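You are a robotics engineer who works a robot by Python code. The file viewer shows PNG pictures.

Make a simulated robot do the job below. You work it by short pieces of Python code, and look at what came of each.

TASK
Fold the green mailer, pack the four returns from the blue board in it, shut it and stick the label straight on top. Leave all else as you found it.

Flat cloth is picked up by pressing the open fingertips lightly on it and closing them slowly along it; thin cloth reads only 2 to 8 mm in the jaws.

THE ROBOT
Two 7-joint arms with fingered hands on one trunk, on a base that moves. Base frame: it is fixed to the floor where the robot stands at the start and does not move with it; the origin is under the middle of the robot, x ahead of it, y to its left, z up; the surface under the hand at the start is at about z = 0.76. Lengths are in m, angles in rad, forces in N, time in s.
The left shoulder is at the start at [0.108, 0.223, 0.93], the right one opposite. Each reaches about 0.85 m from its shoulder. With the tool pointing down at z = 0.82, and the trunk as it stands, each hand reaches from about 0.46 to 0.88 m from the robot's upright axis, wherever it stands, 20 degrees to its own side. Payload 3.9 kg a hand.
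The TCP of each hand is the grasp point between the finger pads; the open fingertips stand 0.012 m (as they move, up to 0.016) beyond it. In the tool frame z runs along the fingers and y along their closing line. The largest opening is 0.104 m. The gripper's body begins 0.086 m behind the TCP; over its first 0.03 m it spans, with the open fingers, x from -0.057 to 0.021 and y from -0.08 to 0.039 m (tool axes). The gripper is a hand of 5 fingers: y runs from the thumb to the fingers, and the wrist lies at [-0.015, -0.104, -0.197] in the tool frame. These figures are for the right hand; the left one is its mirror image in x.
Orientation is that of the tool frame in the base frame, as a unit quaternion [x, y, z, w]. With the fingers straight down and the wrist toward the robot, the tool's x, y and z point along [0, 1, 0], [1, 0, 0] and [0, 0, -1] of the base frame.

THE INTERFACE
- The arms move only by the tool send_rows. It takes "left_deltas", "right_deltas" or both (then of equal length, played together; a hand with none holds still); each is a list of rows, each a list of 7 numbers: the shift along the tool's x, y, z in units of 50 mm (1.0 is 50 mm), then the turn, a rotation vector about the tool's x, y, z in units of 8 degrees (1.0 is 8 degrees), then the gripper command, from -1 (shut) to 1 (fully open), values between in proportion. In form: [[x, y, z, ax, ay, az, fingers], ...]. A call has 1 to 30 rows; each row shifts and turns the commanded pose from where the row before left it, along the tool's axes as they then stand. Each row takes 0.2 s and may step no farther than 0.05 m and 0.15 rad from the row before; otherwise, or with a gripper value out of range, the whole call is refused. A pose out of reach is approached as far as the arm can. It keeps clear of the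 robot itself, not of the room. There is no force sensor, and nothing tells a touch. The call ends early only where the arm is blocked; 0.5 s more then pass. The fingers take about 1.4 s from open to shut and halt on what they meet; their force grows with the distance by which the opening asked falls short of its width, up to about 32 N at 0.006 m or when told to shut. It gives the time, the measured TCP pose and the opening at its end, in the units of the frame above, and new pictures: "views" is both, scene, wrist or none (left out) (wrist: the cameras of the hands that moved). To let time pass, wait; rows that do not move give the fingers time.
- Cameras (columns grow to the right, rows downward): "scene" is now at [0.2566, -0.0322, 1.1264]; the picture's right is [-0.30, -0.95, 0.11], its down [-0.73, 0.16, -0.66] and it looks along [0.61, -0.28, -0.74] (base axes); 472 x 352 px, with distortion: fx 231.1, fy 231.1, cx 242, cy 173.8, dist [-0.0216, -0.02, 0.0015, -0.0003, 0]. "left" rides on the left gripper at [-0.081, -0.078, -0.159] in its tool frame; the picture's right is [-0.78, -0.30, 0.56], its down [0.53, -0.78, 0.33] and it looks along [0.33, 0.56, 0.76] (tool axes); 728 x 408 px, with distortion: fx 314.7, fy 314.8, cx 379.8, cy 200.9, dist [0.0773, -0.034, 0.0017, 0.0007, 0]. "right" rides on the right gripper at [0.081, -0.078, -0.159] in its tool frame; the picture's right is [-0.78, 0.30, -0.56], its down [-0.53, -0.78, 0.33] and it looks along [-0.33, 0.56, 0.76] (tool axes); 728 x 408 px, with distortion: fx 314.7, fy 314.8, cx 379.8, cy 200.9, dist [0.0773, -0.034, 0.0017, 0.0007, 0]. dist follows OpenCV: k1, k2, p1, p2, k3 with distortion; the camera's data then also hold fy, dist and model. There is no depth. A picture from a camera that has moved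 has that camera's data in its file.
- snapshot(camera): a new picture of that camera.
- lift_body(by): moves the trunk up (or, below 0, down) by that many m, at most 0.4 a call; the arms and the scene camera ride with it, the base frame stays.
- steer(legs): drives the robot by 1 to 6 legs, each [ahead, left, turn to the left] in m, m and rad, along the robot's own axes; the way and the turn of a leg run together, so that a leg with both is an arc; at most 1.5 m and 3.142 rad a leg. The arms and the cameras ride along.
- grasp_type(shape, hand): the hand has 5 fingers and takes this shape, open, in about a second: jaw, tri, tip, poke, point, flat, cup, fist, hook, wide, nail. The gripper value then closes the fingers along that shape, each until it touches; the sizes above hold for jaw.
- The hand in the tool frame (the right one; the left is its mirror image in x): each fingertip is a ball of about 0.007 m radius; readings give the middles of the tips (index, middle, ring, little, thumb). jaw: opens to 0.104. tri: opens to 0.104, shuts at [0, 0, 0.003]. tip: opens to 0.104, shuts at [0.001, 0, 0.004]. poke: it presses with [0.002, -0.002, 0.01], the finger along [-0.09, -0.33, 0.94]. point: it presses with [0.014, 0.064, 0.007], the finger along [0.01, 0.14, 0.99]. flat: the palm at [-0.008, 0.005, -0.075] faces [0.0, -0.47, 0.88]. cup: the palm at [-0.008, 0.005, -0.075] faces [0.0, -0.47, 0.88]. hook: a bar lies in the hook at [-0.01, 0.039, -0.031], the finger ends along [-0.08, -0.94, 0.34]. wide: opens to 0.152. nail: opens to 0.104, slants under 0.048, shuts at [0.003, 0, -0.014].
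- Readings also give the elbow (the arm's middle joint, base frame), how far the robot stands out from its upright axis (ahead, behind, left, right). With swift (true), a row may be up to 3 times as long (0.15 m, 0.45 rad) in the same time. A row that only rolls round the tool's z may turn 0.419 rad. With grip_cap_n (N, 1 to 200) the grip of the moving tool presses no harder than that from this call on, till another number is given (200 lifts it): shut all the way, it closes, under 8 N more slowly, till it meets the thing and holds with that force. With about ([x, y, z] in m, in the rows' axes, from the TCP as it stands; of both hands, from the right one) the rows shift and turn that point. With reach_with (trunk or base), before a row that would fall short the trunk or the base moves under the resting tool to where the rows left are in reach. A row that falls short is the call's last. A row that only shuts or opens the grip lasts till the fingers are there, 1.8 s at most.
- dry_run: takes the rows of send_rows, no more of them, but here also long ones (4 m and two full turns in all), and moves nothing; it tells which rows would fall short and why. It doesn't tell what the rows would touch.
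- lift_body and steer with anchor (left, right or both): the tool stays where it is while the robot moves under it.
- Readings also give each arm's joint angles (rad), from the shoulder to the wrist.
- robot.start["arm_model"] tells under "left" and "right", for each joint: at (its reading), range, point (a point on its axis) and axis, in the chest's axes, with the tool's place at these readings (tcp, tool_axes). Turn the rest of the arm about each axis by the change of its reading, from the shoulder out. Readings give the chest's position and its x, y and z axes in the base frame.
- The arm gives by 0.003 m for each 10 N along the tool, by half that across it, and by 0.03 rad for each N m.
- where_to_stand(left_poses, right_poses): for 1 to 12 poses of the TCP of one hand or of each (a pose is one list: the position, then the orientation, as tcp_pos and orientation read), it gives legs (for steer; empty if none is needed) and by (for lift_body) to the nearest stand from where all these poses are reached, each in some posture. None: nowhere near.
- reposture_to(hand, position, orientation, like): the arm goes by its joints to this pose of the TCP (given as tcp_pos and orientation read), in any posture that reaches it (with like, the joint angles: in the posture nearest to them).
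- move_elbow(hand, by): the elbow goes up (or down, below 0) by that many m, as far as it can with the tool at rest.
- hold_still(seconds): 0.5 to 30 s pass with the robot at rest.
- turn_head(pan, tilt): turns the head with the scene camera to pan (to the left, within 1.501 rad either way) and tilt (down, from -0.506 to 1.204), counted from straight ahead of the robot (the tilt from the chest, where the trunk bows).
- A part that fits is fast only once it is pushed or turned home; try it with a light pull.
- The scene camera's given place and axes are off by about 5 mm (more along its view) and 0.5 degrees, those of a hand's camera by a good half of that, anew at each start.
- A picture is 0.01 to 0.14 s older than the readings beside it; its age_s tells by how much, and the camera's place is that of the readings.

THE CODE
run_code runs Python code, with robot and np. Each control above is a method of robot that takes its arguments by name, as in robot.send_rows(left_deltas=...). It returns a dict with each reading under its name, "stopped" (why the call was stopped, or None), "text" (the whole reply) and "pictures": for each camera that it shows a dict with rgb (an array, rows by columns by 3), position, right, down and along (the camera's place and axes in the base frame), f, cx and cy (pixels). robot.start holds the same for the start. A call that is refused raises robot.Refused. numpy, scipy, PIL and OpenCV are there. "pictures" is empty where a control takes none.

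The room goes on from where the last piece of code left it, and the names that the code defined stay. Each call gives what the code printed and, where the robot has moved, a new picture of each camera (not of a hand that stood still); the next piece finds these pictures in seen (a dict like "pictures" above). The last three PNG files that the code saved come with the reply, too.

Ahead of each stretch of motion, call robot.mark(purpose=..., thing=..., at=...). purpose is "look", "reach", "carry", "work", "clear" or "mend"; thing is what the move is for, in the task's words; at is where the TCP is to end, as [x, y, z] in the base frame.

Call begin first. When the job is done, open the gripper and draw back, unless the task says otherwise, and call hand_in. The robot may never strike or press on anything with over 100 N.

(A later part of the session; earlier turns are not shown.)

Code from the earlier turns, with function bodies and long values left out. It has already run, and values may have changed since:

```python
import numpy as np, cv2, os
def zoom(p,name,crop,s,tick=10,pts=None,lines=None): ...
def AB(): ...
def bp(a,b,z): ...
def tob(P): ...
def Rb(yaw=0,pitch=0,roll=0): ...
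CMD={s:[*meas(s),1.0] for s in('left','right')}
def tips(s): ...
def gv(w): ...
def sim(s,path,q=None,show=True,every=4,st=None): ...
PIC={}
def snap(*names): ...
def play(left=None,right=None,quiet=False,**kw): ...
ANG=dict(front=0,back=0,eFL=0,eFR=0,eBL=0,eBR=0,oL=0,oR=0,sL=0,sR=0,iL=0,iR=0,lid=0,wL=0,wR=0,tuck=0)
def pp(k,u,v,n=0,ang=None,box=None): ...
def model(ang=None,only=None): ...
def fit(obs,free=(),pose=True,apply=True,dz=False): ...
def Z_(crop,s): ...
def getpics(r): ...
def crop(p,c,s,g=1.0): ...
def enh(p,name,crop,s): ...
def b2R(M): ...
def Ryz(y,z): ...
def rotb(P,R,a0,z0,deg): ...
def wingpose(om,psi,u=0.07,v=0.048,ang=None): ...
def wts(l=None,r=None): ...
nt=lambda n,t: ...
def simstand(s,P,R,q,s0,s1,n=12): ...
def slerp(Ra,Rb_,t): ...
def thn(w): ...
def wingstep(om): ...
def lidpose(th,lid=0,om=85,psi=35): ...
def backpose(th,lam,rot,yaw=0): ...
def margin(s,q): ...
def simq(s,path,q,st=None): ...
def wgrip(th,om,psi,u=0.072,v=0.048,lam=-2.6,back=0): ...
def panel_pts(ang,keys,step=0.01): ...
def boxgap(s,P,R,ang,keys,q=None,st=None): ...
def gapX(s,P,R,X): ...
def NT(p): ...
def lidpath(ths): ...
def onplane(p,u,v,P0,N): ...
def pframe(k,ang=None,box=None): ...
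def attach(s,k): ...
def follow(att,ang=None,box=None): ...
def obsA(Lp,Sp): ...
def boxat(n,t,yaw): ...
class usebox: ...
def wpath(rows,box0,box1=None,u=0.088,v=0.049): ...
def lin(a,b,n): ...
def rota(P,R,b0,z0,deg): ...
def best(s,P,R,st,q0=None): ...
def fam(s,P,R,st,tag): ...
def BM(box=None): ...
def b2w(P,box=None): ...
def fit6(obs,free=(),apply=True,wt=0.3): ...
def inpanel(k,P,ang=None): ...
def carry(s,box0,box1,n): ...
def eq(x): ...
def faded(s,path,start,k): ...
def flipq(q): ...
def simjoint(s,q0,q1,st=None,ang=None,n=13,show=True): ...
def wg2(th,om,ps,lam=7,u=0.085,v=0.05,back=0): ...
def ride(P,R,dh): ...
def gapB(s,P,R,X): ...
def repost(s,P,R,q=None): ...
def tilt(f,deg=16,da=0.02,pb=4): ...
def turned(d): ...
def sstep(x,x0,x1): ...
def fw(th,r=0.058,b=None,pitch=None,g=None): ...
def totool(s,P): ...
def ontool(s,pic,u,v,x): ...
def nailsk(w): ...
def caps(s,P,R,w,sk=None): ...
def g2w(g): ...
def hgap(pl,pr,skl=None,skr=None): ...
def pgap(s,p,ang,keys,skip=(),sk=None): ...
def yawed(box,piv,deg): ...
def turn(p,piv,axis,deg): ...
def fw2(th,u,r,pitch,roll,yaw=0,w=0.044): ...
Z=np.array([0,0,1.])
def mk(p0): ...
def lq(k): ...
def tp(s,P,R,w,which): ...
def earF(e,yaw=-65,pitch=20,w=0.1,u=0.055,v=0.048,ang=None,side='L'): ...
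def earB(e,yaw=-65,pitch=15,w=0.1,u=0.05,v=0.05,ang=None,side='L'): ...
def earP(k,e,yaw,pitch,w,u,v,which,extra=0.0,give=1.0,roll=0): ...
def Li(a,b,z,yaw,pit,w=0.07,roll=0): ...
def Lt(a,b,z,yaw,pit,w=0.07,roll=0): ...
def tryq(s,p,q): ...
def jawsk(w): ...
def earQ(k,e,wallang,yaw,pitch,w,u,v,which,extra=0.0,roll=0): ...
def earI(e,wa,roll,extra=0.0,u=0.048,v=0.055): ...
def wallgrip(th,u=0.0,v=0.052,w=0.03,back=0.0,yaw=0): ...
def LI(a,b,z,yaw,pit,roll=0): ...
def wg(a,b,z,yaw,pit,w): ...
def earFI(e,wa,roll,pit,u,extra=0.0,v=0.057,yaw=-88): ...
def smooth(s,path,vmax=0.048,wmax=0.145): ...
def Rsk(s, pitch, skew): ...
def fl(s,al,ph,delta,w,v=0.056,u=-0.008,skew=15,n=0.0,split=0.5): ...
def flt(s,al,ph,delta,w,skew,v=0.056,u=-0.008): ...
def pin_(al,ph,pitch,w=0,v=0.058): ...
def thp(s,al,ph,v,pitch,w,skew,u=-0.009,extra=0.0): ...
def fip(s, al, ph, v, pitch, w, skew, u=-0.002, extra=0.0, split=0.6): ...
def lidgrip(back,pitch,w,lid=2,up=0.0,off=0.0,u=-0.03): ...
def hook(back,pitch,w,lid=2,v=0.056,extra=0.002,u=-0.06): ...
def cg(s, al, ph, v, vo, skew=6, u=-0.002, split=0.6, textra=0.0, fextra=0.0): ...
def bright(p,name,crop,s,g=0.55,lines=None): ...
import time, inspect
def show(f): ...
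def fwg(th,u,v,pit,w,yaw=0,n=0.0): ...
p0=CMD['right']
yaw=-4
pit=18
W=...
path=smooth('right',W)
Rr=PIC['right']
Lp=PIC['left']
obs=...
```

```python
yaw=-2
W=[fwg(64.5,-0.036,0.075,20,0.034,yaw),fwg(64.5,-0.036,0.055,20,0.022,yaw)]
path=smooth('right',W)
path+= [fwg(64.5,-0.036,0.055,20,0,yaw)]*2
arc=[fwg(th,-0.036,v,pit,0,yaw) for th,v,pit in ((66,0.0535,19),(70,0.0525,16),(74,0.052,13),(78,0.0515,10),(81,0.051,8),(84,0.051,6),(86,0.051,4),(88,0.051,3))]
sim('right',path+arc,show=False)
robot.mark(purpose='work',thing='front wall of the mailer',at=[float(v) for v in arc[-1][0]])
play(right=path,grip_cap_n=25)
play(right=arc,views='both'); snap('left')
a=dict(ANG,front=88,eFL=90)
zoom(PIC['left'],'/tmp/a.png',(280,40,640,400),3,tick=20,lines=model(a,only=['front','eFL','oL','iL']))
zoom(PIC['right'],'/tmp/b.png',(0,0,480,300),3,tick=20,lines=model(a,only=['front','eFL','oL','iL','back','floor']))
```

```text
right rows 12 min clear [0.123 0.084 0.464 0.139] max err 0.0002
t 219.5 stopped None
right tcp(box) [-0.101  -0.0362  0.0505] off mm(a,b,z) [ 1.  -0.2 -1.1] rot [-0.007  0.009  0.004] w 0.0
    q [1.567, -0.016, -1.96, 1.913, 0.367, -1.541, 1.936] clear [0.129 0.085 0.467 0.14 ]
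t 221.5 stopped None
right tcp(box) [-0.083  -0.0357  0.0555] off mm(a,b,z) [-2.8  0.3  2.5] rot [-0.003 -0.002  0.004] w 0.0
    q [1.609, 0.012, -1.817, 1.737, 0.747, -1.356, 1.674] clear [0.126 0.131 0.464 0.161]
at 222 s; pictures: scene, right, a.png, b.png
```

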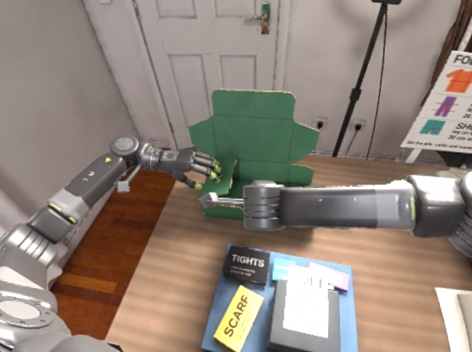

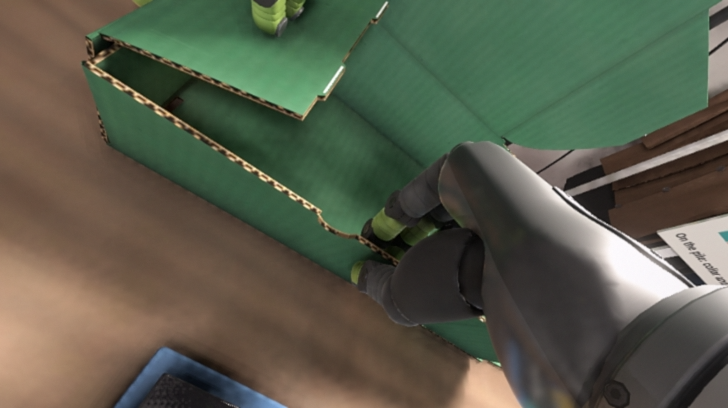

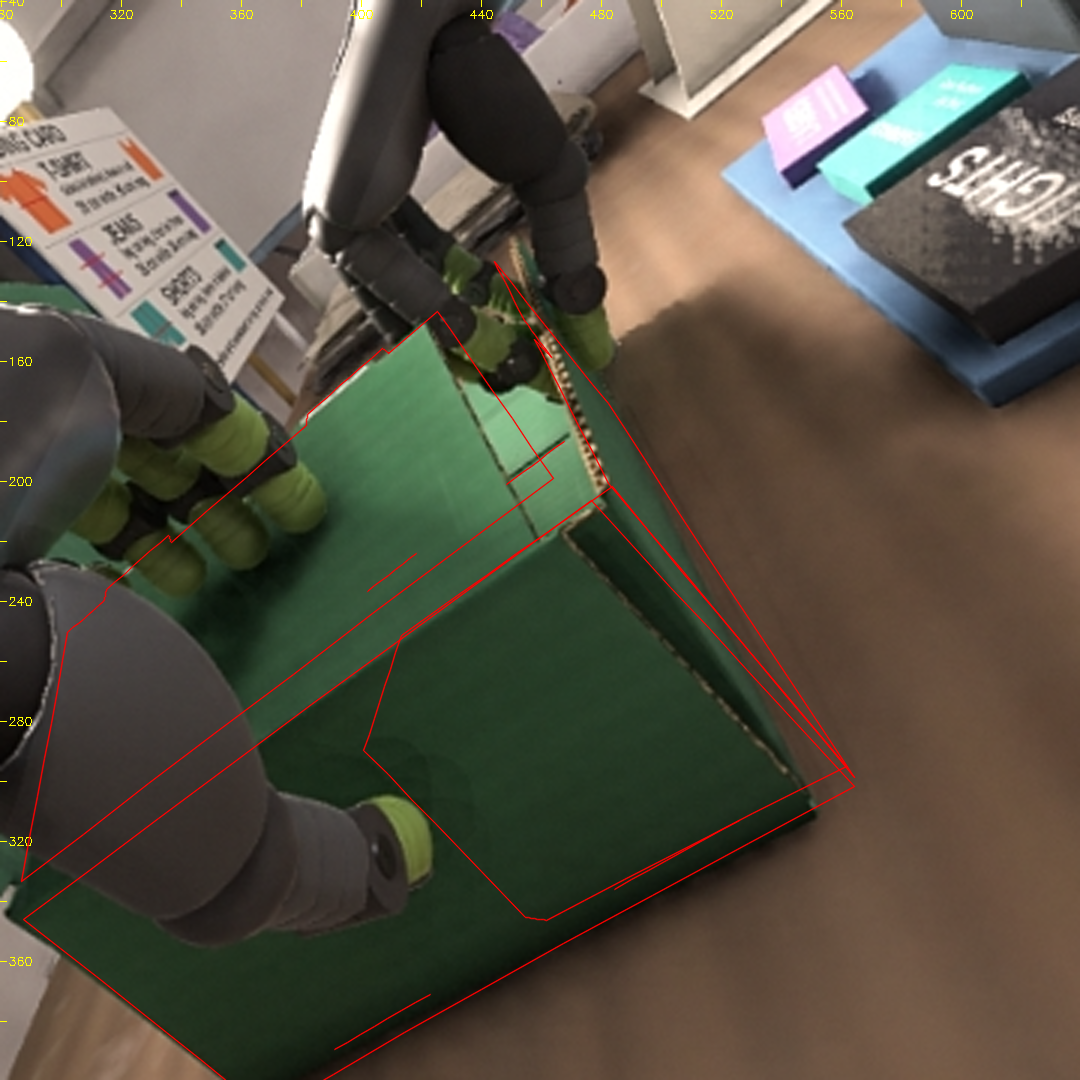

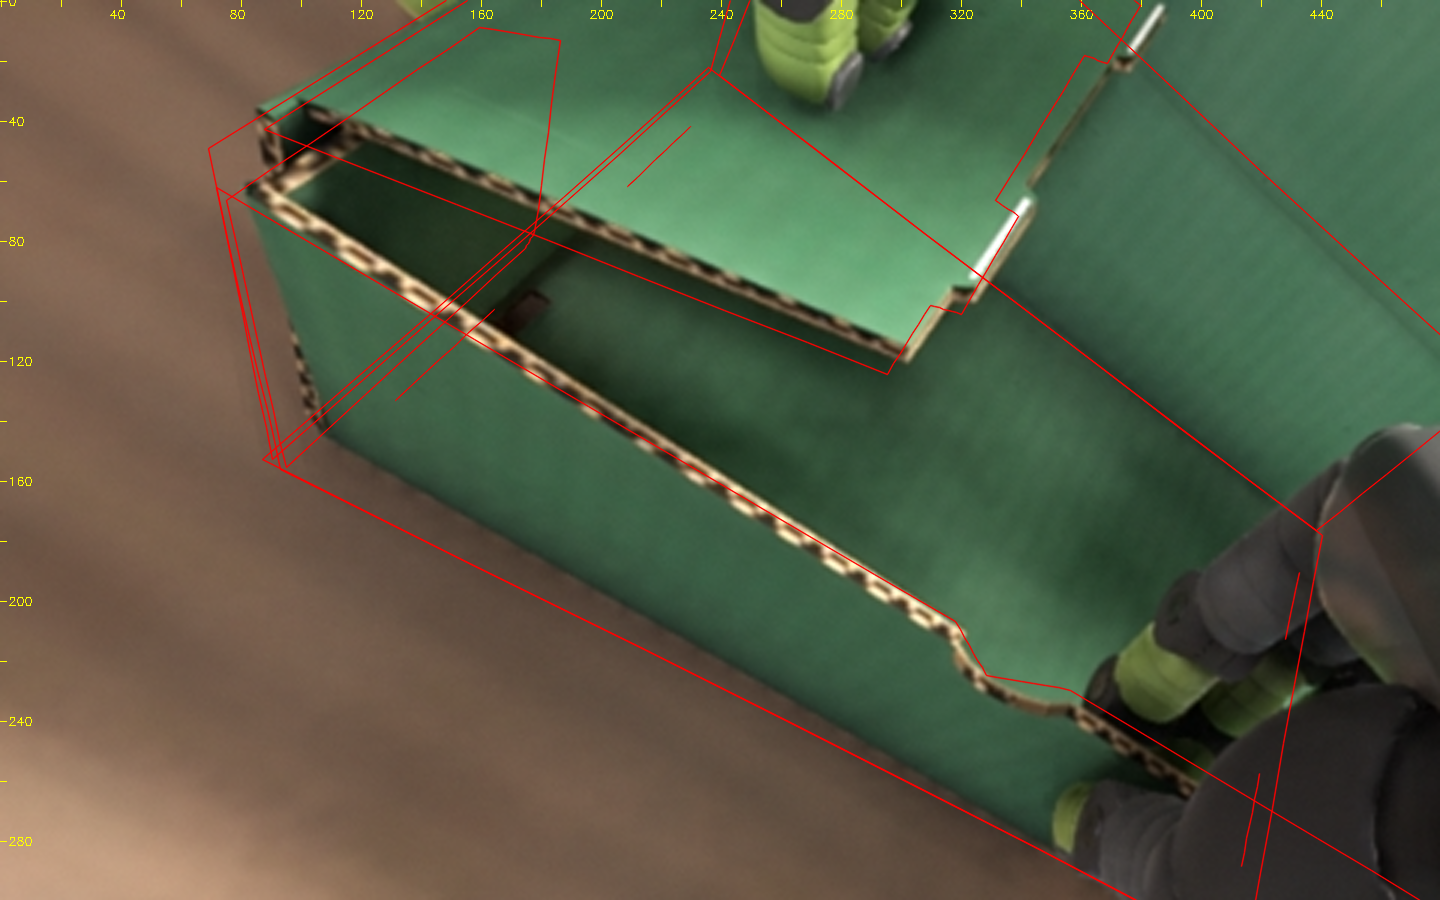

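```python
Rr=PIC['right']; Lp=PIC['left']; Sp=PIC['scene']
obs=[(Rr,'front',0.116,0.0768,85,63),(Rr,'front',0.0117,0.0768,318,210),(Rr,'front',-0.0117,0.0768,357,238),
     (Rr,'iL',-0.0703,0.0766,302,118),(Rr,'oL',-0.0774,0.0776,88,37),(Rr,'floor',0.1115,-0.026,180,98),(Rr,'floor',0.119,-0.0784,106,142),(Rr,'iL',-0.0745,0,100,36),
     (Lp,'front',0.116,0.0768,481,205),(Lp,'oL',-0.0774,0.0776,468,216),(Lp,'iL',-0.0703,0.0766,423,147),(Lp,'floor',0.119,-0.0784,551,308),(Lp,'oL',0.0774,0.0776,282,342),
     (Lp,'floor',-0.1115,-0.055,469,186),(Lp,'floor',-0.1115,-0.026,450,200),
     (Rr,'back',-0.116,0.0786,505,142),(Rr,'back',(0.1,0.0786),(-0.1,0.0786),440,84)]
fit(obs,['front','sL','iL','oL','back'])
ANG['eFL']=92
zoom(Rr,'/tmp/b.png',(0,0,728,408),2,tick=20,lines=model(only=['front','eFL','oL','iL','back','floor','lid']))
zoom(Lp,'/tmp/a.png',(0,0,728,408),2,tick=20,lines=model(only=['front','eFL','oL','iL','back','floor','lid','tuck']))
zoom(Sp,'/tmp/c.png',(140,70,360,260),5,tick=20,lines=model(only=['front','oL','iL','back','floor','lid','tuck']))
print(inpanel('iL',tips('left')[:4]),inpanel('oL',tips('left')[4]),inpanel('front',tips('right')))
```

```text
Traceback (most recent call last):
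  File "code208", line 7, in <module>
    fit(obs,['front','sL','iL','oL','back'])
    ~~~^^^^^^^^^^^^^^^^^^^^^^^^^^^^^^^^^^^^^
  File "code33", line 54, in fit
    s=least_squares(f,np.zeros(4+len(free)),diff_step=None,x_scale=0.01); box,ang=unpack(s.x)
  File "code33", line 49, in f
    if len(o)==6: out+=list(proj(o[0],b2w(O+o[2]*U+o[3]*V,box))[0]-o[4:6])
                                            ~~~~^~
ValueError: operands could not be broadcast together with shapes (2,) (3,)
at 222 s; pictures: none, as the robot has not moved
```

```python
obs[-1]=(Rr,'back',(0.1,0.0786),(-0.1,0.0786),440,84,'l')
fit(obs,['front','sL','iL','oL','back'])
ANG['eFL']=92
zoom(Rr,'/tmp/b.png',(0,0,728,408),2,tick=20,lines=model(only=['front','eFL','oL','iL','back','floor','lid']))
zoom(Lp,'/tmp/a.png',(0,0,728,408),2,tick=20,lines=model(only=['front','eFL','oL','iL','back','floor','lid','tuck']))
zoom(Sp,'/tmp/c.png',(140,70,360,260),5,tick=20,lines=model(only=['front','oL','iL','back','floor','lid','tuck']))
print(inpanel('iL',tips('left')[:4]),inpanel('oL',tips('left')[4]),inpanel('front',tips('right')))
```

```text
box [ 0.8304 -0.0546  0.761 ] yaw -19.10 moved [ 2.9 -5.5 -0. ] {'front': np.float64(84.0), 'sL': np.float64(49.0), 'iL': np.float64(26.8), 'oL': np.float64(87.2), 'back': np.float64(86.2)} res [-2.1 -0.5  1.3  1.9 -0.  -1.9 -1.8  0.2 -2.   1.  -0.8  2.9 -3.1  3.   4.6 -2.7 -2.8 -2.2 -4.1 -0.  -2.1  1.1  0.7 -1.5  1.7  1.8 -0.9 -0.7 -0.4 -1.2  0.9
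  1.4  1.8]
[[-0.0299  0.0398 -0.0052]
 [-0.0121  0.0396 -0.0067]
 [ 0.0024  0.0397 -0.0128]
 [ 0.0157  0.0338 -0.0239]] [[-0.0205  0.0559 -0.0196]] [[-0.0266  0.049   0.0036]
 [-0.0464  0.0506  0.0046]
 [-0.0609  0.0527  0.0035]
 [-0.0768  0.0667  0.0035]
 [-0.0344  0.0516 -0.0082]]
at 222 s; pictures: b.png, a.png, c.png
```

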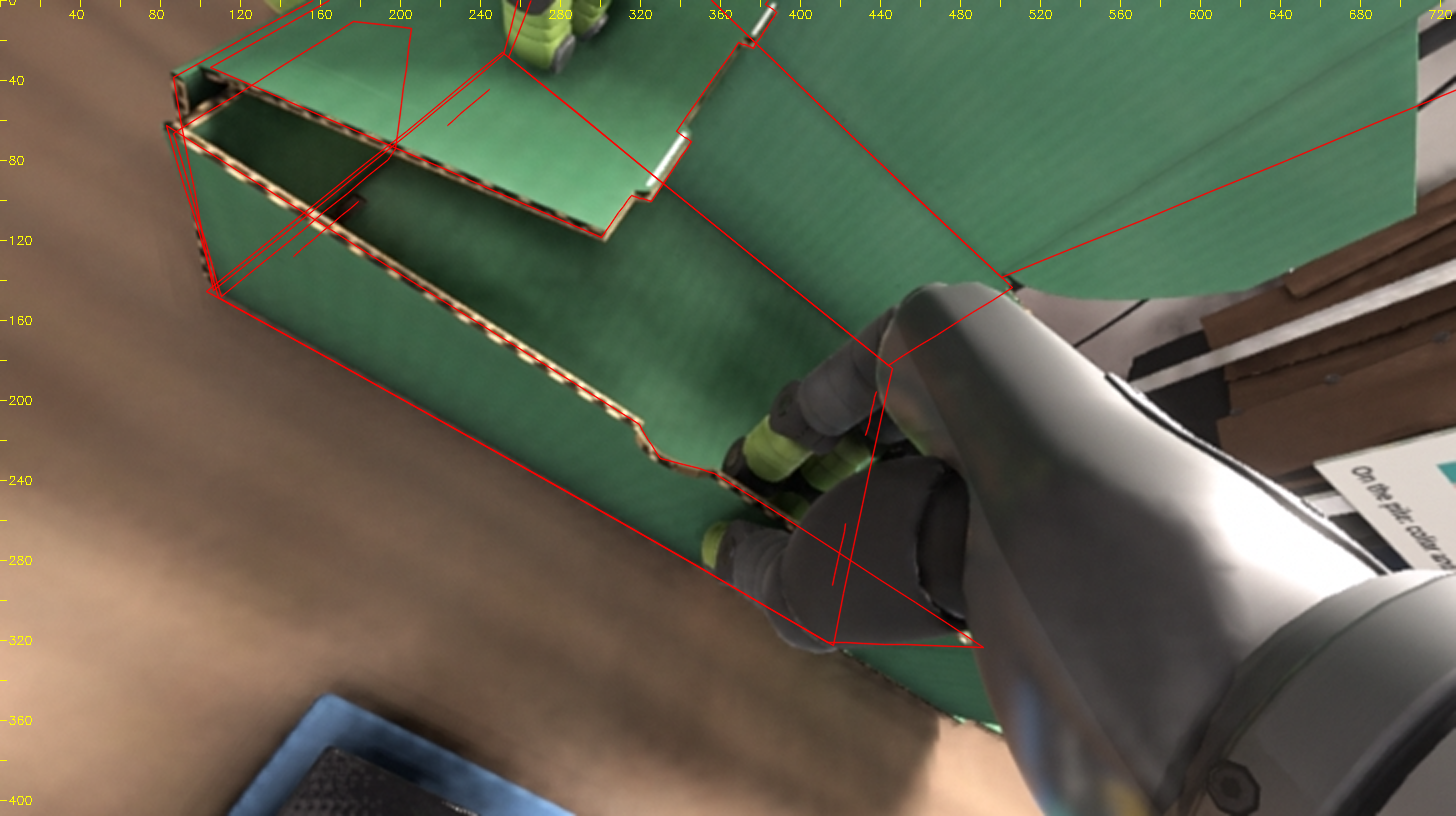

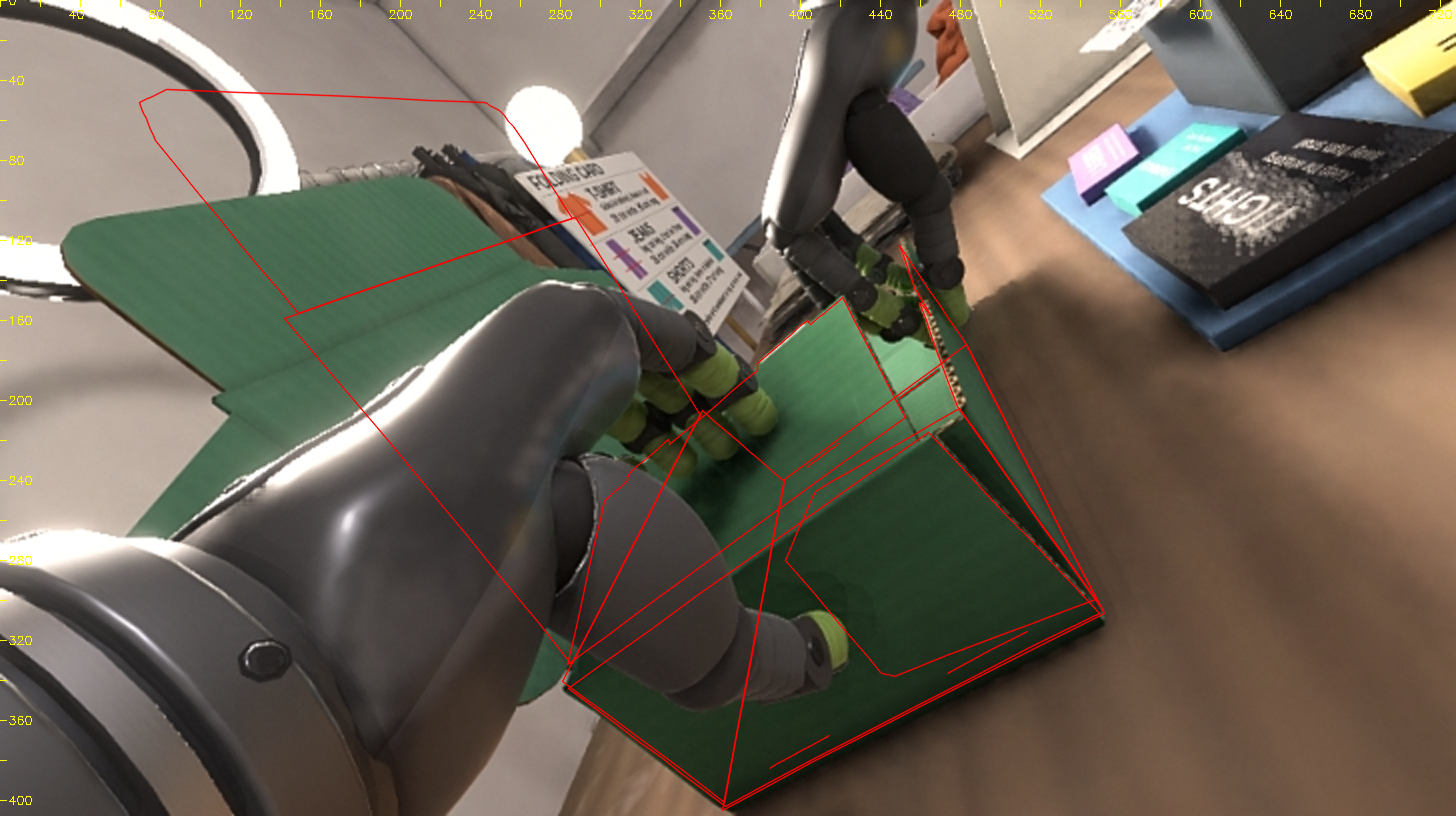

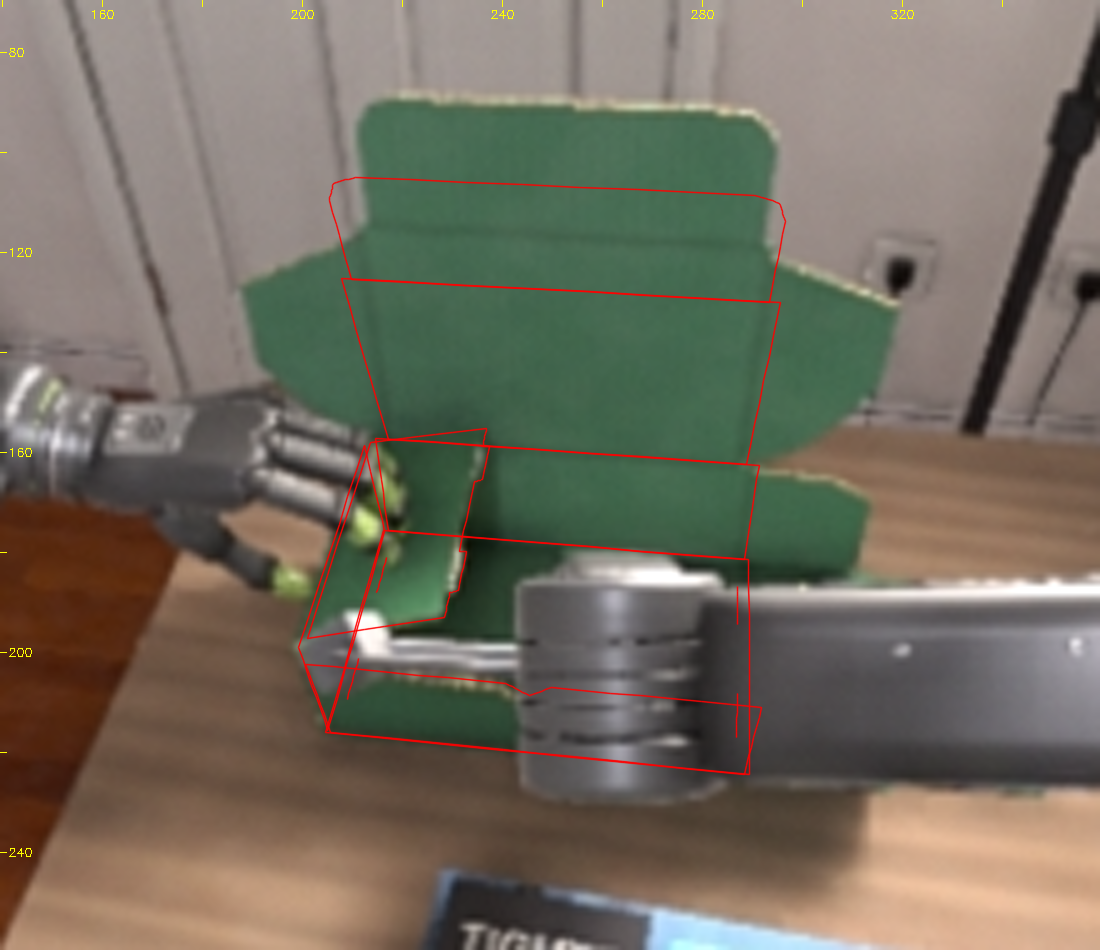

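```python
ANG['lid']=3
print('L now',tob(CMD['left'][0]),'R now',tob(CMD['right'][0]))
seq=[(88,82,0.041,0.055,0.007,0.62),(89,92,0.042,0.054,0.003,0.61),(90,103,0.043,0.052,0.001,0.6),(90,114,0.044,0.050,0,0.6),(90,125,0.045,0.047,0,0.6),(90,136,0.046,0.044,0,0.59),(90,147,0.047,0.041,0,0.57),(90,158,0.048,0.037,0,0.54),(90,169,0.049,0.034,0,0.5),(90,180,0.05,0.031,0,0.5)]
LW=[]
for al,ph,v,vo,te,sp in seq:
    p,a,pit,w=cg('left',al,ph,v,vo,skew=4,u=-0.012,split=sp,textra=te,fextra=-0.002)
    LW.append(p)
    print(ph,np.round(tob(p[0]),4),pit,w,pgap('left',p,a,['iL','oL','lid','wL','back','front'],skip=('itip','mtip','rtip','ttip'),sk=jawsk),hgap(p,CMD['right'],jawsk,jawsk))
path=smooth('left',LW); q=sim('left',path,every=2)
```

```text
L now [-0.0205  0.1124  0.0841] R now [-0.0817 -0.0341  0.053 ]
82 [-0.0233  0.1076  0.0796] 36.7 0.0585 {'iL': (0.015, 'i'), 'oL': (0.023, 't'), 'lid': (0.057, 'l'), 'wL': (0.043, 'p'), 'back': (0.066, 'l'), 'front': (0.059, 'i')} (0.092, 'itip', 'i')
92 [-0.0233  0.1025  0.0752] 31.6 0.0542 {'iL': (0.015, 'i'), 'oL': (0.018, 't'), 'lid': (0.057, 'l'), 'wL': (0.044, 'p'), 'back': (0.063, 'l'), 'front': (0.055, 'i')} (0.088, 'itip', 'i')
103 [-0.0233  0.0993  0.0695] 25.6 0.0507 {'iL': (0.015, 'i'), 'oL': (0.015, 't'), 'lid': (0.056, 'l'), 'wL': (0.046, 'p'), 'back': (0.06, 'l'), 'front': (0.051, 'i')} (0.085, 'itip', 'i')
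114 [-0.0233  0.0986  0.0639] 19.9 0.047 {'iL': (0.014, 'l'), 'oL': (0.013, 't'), 'lid': (0.055, 'l'), 'wL': (0.047, 'p'), 'back': (0.058, 'l'), 'front': (0.049, 'i')} (0.084, 'i', 'i')
125 [-0.0233  0.0994  0.0577] 14.7 0.0435 {'iL': (0.013, 'l'), 'oL': (0.012, 't'), 'lid': (0.055, 'p'), 'wL': (0.049, 'p'), 'back': (0.057, 'l'), 'front': (0.047, 'i')} (0.083, 'i', 'i')
136 [-0.0233  0.1011  0.0519] 9.8 0.0388 {'iL': (0.011, 'l'), 'oL': (0.011, 't'), 'lid': (0.055, 'p'), 'wL': (0.05, 'p'), 'back': (0.056, 'l'), 'front': (0.046, 'i')} (0.082, 'i', 'i')
147 [-0.0233  0.1036  0.0465] 5.3 0.0329 {'iL': (0.009, 'l'), 'oL': (0.01, 't'), 'lid': (0.055, 'p'), 'wL': (0.051, 'p'), 'back': (0.056, 'l'), 'front': (0.045, 'i')} (0.083, 'i', 'i')
158 [-0.0233  0.107   0.0412] 2.7 0.0258 {'iL': (0.007, 'l'), 'oL': (0.01, 't'), 'lid': (0.055, 'p'), 'wL': (0.051, 'p'), 'back': (0.055, 'l'), 'front': (0.044, 'i')} (0.087, 'i', 'i')
169 [-0.0233  0.111   0.0373] 0.3 0.0176 {'iL': (0.004, 'l'), 'oL': (0.01, 't'), 'lid': (0.055, 'p'), 'wL': (0.052, 'p'), 'back': (0.055, 'l'), 'front': (0.044, 'i')} (0.092, 'i', 'i')
180 [-0.0233  0.1156  0.0339] -1.7 0.0086 {'iL': (0.001, 'l'), 'oL': (0.008, 'l'), 'lid': (0.054, 'p'), 'wL': (0.052, 'p'), 'back': (0.054, 'l'), 'front': (0.043, 'i')} (0.095, 'p', 'p')
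1 [ 0.51  1.   -0.4   1.52 -0.96  1.17  1.74] elbow [0.669 0.42  0.944] card/printer/sign/table [0.641 0.35  0.694 0.148] err 0.0000
3 [ 0.63  1.03 -0.52  1.6  -1.15  1.15  1.91] elbow [0.682 0.416 0.959] card/printer/sign/table [0.641 0.336 0.675 0.152] err 0.0000
5 [ 0.72  1.03 -0.62  1.65 -1.33  1.17  2.05] elbow [0.693 0.409 0.968] card/printer/sign/table [0.641 0.325 0.662 0.151] err 0.0000
7 [ 0.78  1.02 -0.69  1.66 -1.46  1.21  2.13] elbow [0.699 0.402 0.972] card/printer/sign/table [0.641 0.319 0.656 0.146] err 0.0000
9 [ 0.8   1.02 -0.72  1.67 -1.52  1.24  2.16] elbow [0.702 0.4   0.974] card/printer/sign/table [0.641 0.319 0.656 0.142] err 0.0002
left rows 10 min clear [0.641 0.318 0.655 0.142] max err 0.0002
at 222 s; pictures: none, as the robot has not moved
```

```python
LW[0]=(LW[0][0],LW[0][1],CMD['left'][2])
pr=CMD['right']; A,B=AB()
RW=[(pr[0]+0.001*A-0.002*Z,pr[1],-1.),(pr[0]+0.003*A-0.003*Z,pr[1],-1.),(pr[0]+0.0045*A-0.0035*Z,pr[1],-1.)]
robot.mark(purpose='work',thing='left inner wall of the mailer',at=[float(v) for v in LW[5][0]])
play(left=smooth('left',LW[:6]),right=RW,grip_cap_n=200,views='both')
a=dict(ANG,front=89,oL=90,sL=80,iL=56)
zoom(PIC['left'],'/tmp/a.png',(200,0,640,400),3,tick=20,lines=model(a,only=['front','oL','iL']))
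zoom(PIC['right'],'/tmp/b.png',(0,0,480,300),3,tick=20,lines=model(a,only=['front','oL','iL','back','floor']))
print(inpanel('iL',tips('left')[:4],a),inpanel('oL',tips('left')[4],a))
```

```text
t 223.2 stopped None
left tcp(box) [-0.0248  0.1005  0.0516] off mm(a,b,z) [-1.5 -0.5 -0.3] rot [-0.003 -0.005  0.001] w 0.0376
    q [0.712, 1.037, -0.62, 1.658, -1.33, 1.162, 2.044] clear [0.642 0.324 0.664 0.153]
right tcp(box) [-0.0784 -0.0346  0.0551] off mm(a,b,z) [-1.2 -0.6  5.6] rot [-0.004  0.     0.005] w 0.0
    q [1.606, 0.01, -1.815, 1.717, 0.747, -1.344, 1.66] clear [0.127 0.135 0.466 0.161]
[[-0.0313  0.0478 -0.0072]
 [-0.0133  0.0468 -0.0082]
 [ 0.0017  0.0408 -0.0082]
 [ 0.0158  0.0309 -0.017 ]] [[-0.0243  0.0421 -0.0076]]
at 223 s; pictures: scene, right, left, a.png, b.png
```

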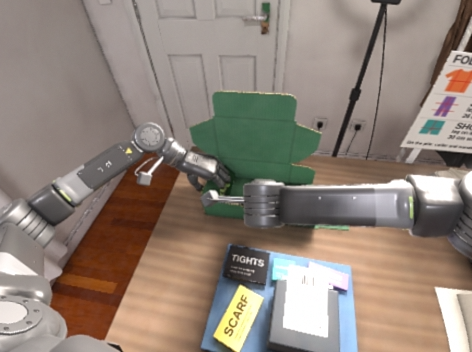

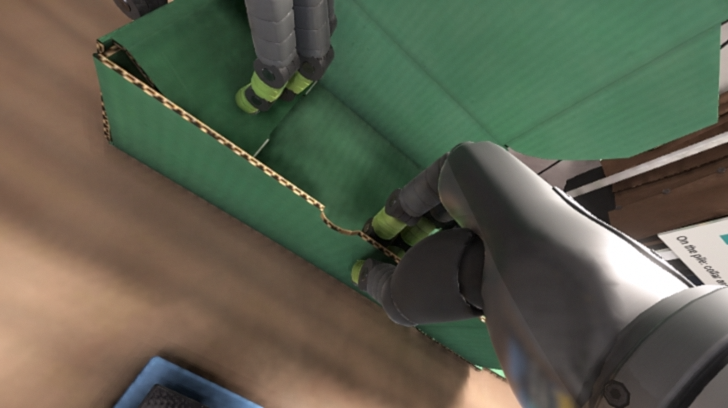

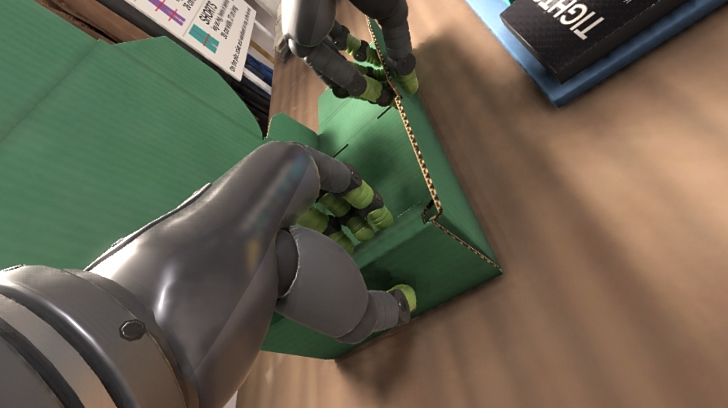

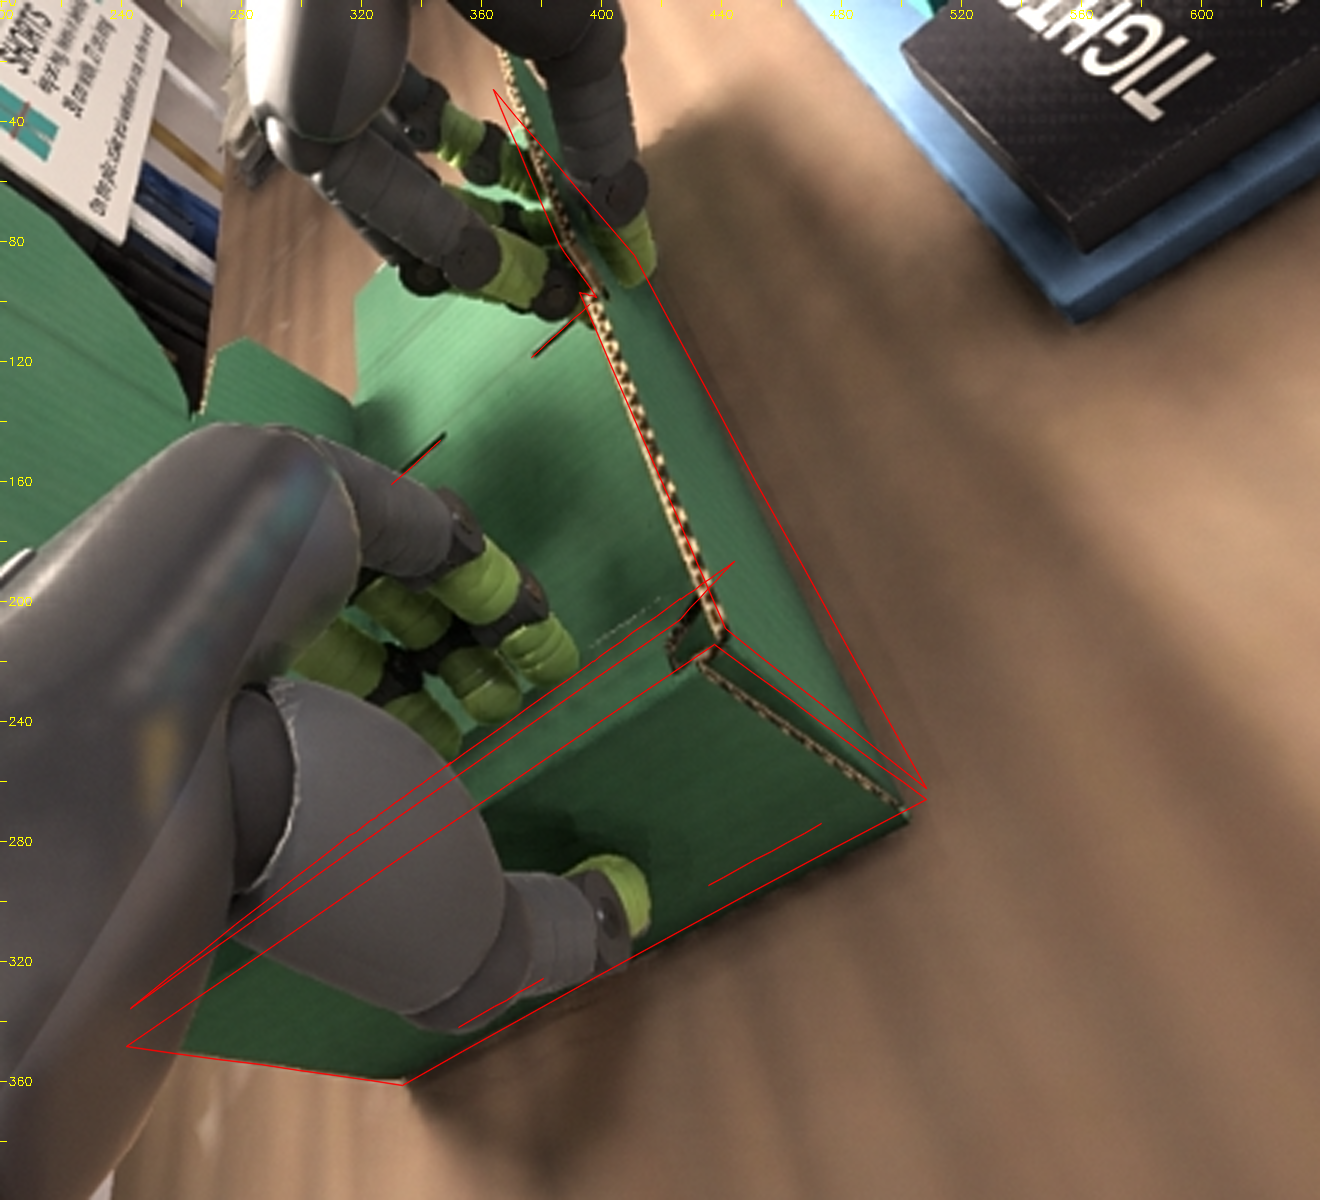

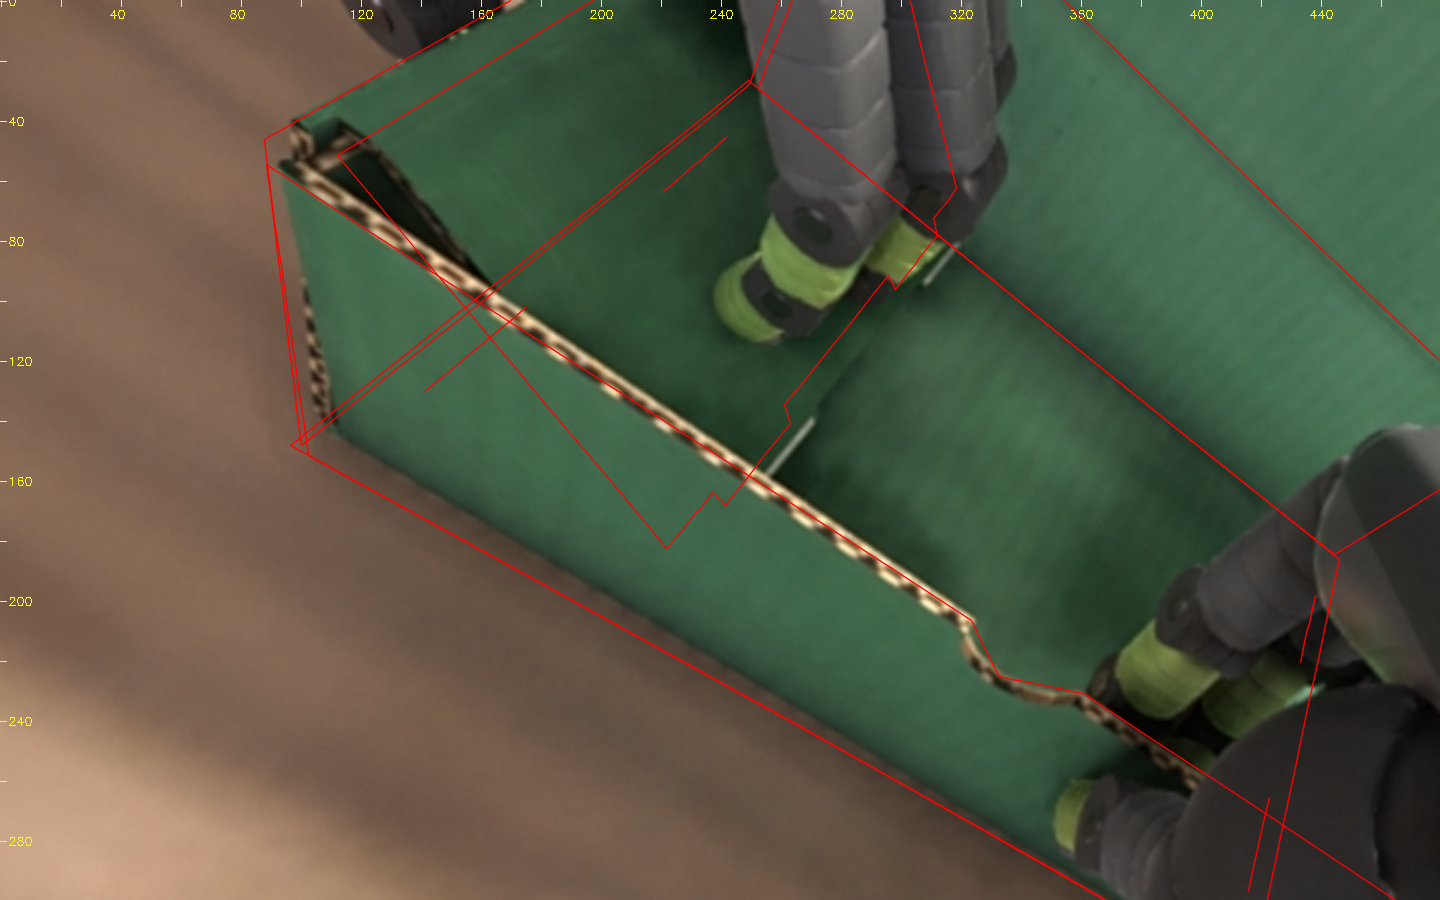

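```python
Rr=PIC['right']; Lp=PIC['left']
ANG.update(front=88,oL=90,sL=75,iL=56)
obs=[(Rr,'front',0.116,0.0768,96,55),(Rr,'front',0.0117,0.0768,322,208),(Rr,'front',-0.0117,0.0768,360,232),
     (Rr,'iL',-0.027,0.081,271,140),(Rr,'iL',0.027,0.081,308,95),(Rr,'oL',-0.0774,0.0776,98,42),(Rr,'floor',0.119,-0.0784,108,142),(Rr,'iL',-0.0745,0,113,41),
     (Lp,'front',0.116,0.0768,440,211),(Lp,'oL',-0.0774,0.0776,433,220),(Lp,'floor',0.119,-0.0784,502,271),(Lp,'floor',0.119,0.0784,335,360),(Lp,'iL',-0.0745,0,423,217),
     (Lp,'floor',-0.1115,-0.026,378,118),(Lp,'floor',-0.1115,0.026,347,145),(Lp,'iL',-0.027,0.081,397,215),(Lp,'iL',-0.0535,0.081,420,199)]
fit(obs,['front','sL','iL','oL'])
print(inpanel('iL',tips('left')[:4]),inpanel('oL',tips('left')[4]))
seq=[(90,141,0.047,0.043,0,0.57),(90,150,0.048,0.040,0,0.55),(90,159,0.049,0.037,0,0.53),(90,167,0.0495,0.034,0,0.5),(90,174,0.05,0.032,0,0.5),(90,180,0.05,0.031,0,0.5)]
u0=inpanel('iL',tips('left')[1])[0][0]
LW=[]
for al,ph,v,vo,te,sp in seq:
    p,a,pit,w=cg('left',al,ph,v,vo,skew=4,u=u0+0.0015,split=sp,textra=-0.001,fextra=-0.001)
    LW.append(p); print(ph,np.round(tob(p[0]),4),pit,w)
print(tob(CMD['left'][0]),g2w(CMD['left'][2]))
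```

```text
box [ 0.831  -0.0576  0.761 ] yaw -20.46 moved [ 1.5 -2.6 -0. ] {'front': np.float64(87.1), 'sL': np.float64(84.3), 'iL': np.float64(50.2), 'oL': np.float64(88.4)} res [-1.8 -1.4  1.7  0.1  0.8  1.4 -0.6 -1.4 -2.3  0.4 -4.8 -3.8 -3.4  1.7  4.   3.3 -2.  -0.9 -2.   1.8  1.4 -2.2 -6.2 -1.  -2.7 -3.9 -0.6 -0.9 -0.5 -0.4 -4.
  1.2  0.2 -1.6]
[[-0.0346  0.0481 -0.005 ]
 [-0.0166  0.0469 -0.0058]
 [-0.0017  0.0406 -0.0059]
 [ 0.0123  0.031  -0.0149]] [[-0.0289  0.0424 -0.0084]]
141 [-0.0264  0.1011  0.0497] 7.7 0.0363
150 [-0.0264  0.1034  0.045 ] 4.4 0.0313
159 [-0.0264  0.1062  0.0408] 1.5 0.0254
167 [-0.0264  0.1092  0.0375] 1.0 0.0193
174 [-0.0264  0.112   0.0351] -0.5 0.0137
180 [-0.0264  0.1146  0.0339] -1.7 0.0086
[-0.0272  0.1031  0.0519] 0.03877720209780778
at 223 s; pictures: none, as the robot has not moved
```

```python
LW[0]=(LW[0][0],LW[0][1],gv(0.0352))
path=smooth('left',LW)+[(LW[-1][0],LW[-1][1],-1.0)]
robot.mark(purpose='work',thing='left inner wall of the mailer',at=[float(v) for v in LW[-1][0]])
play(left=path,views='both'); snap('right')
a=dict(ANG,front=89,oL=90,sL=90,iL=90)
zoom(PIC['left'],'/tmp/a.png',(200,0,640,400),3,tick=20,lines=model(a,only=['front','oL']))
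bright(PIC['right'],'/tmp/b.png',(60,0,400,220),4,0.7)
print(np.round(tob(tips('left')),4))
```

```text
t 225.2 stopped None
left tcp(box) [-0.0266  0.1109  0.0427] off mm(a,b,z) [-0.3 -3.7  8.8] rot [-0.019 -0.007  0.001] w 0.0218
    q [0.813, 1.014, -0.712, 1.674, -1.504, 1.253, 2.143] clear [0.64  0.316 0.653 0.15 ]
[[-0.032   0.0952  0.0388]
 [-0.0152  0.0946  0.0419]
 [ 0.0003  0.0947  0.0446]
 [ 0.0146  0.0916  0.058 ]
 [-0.027   0.1241  0.0421]]
at 225 s; pictures: scene, left, a.png, b.png
```

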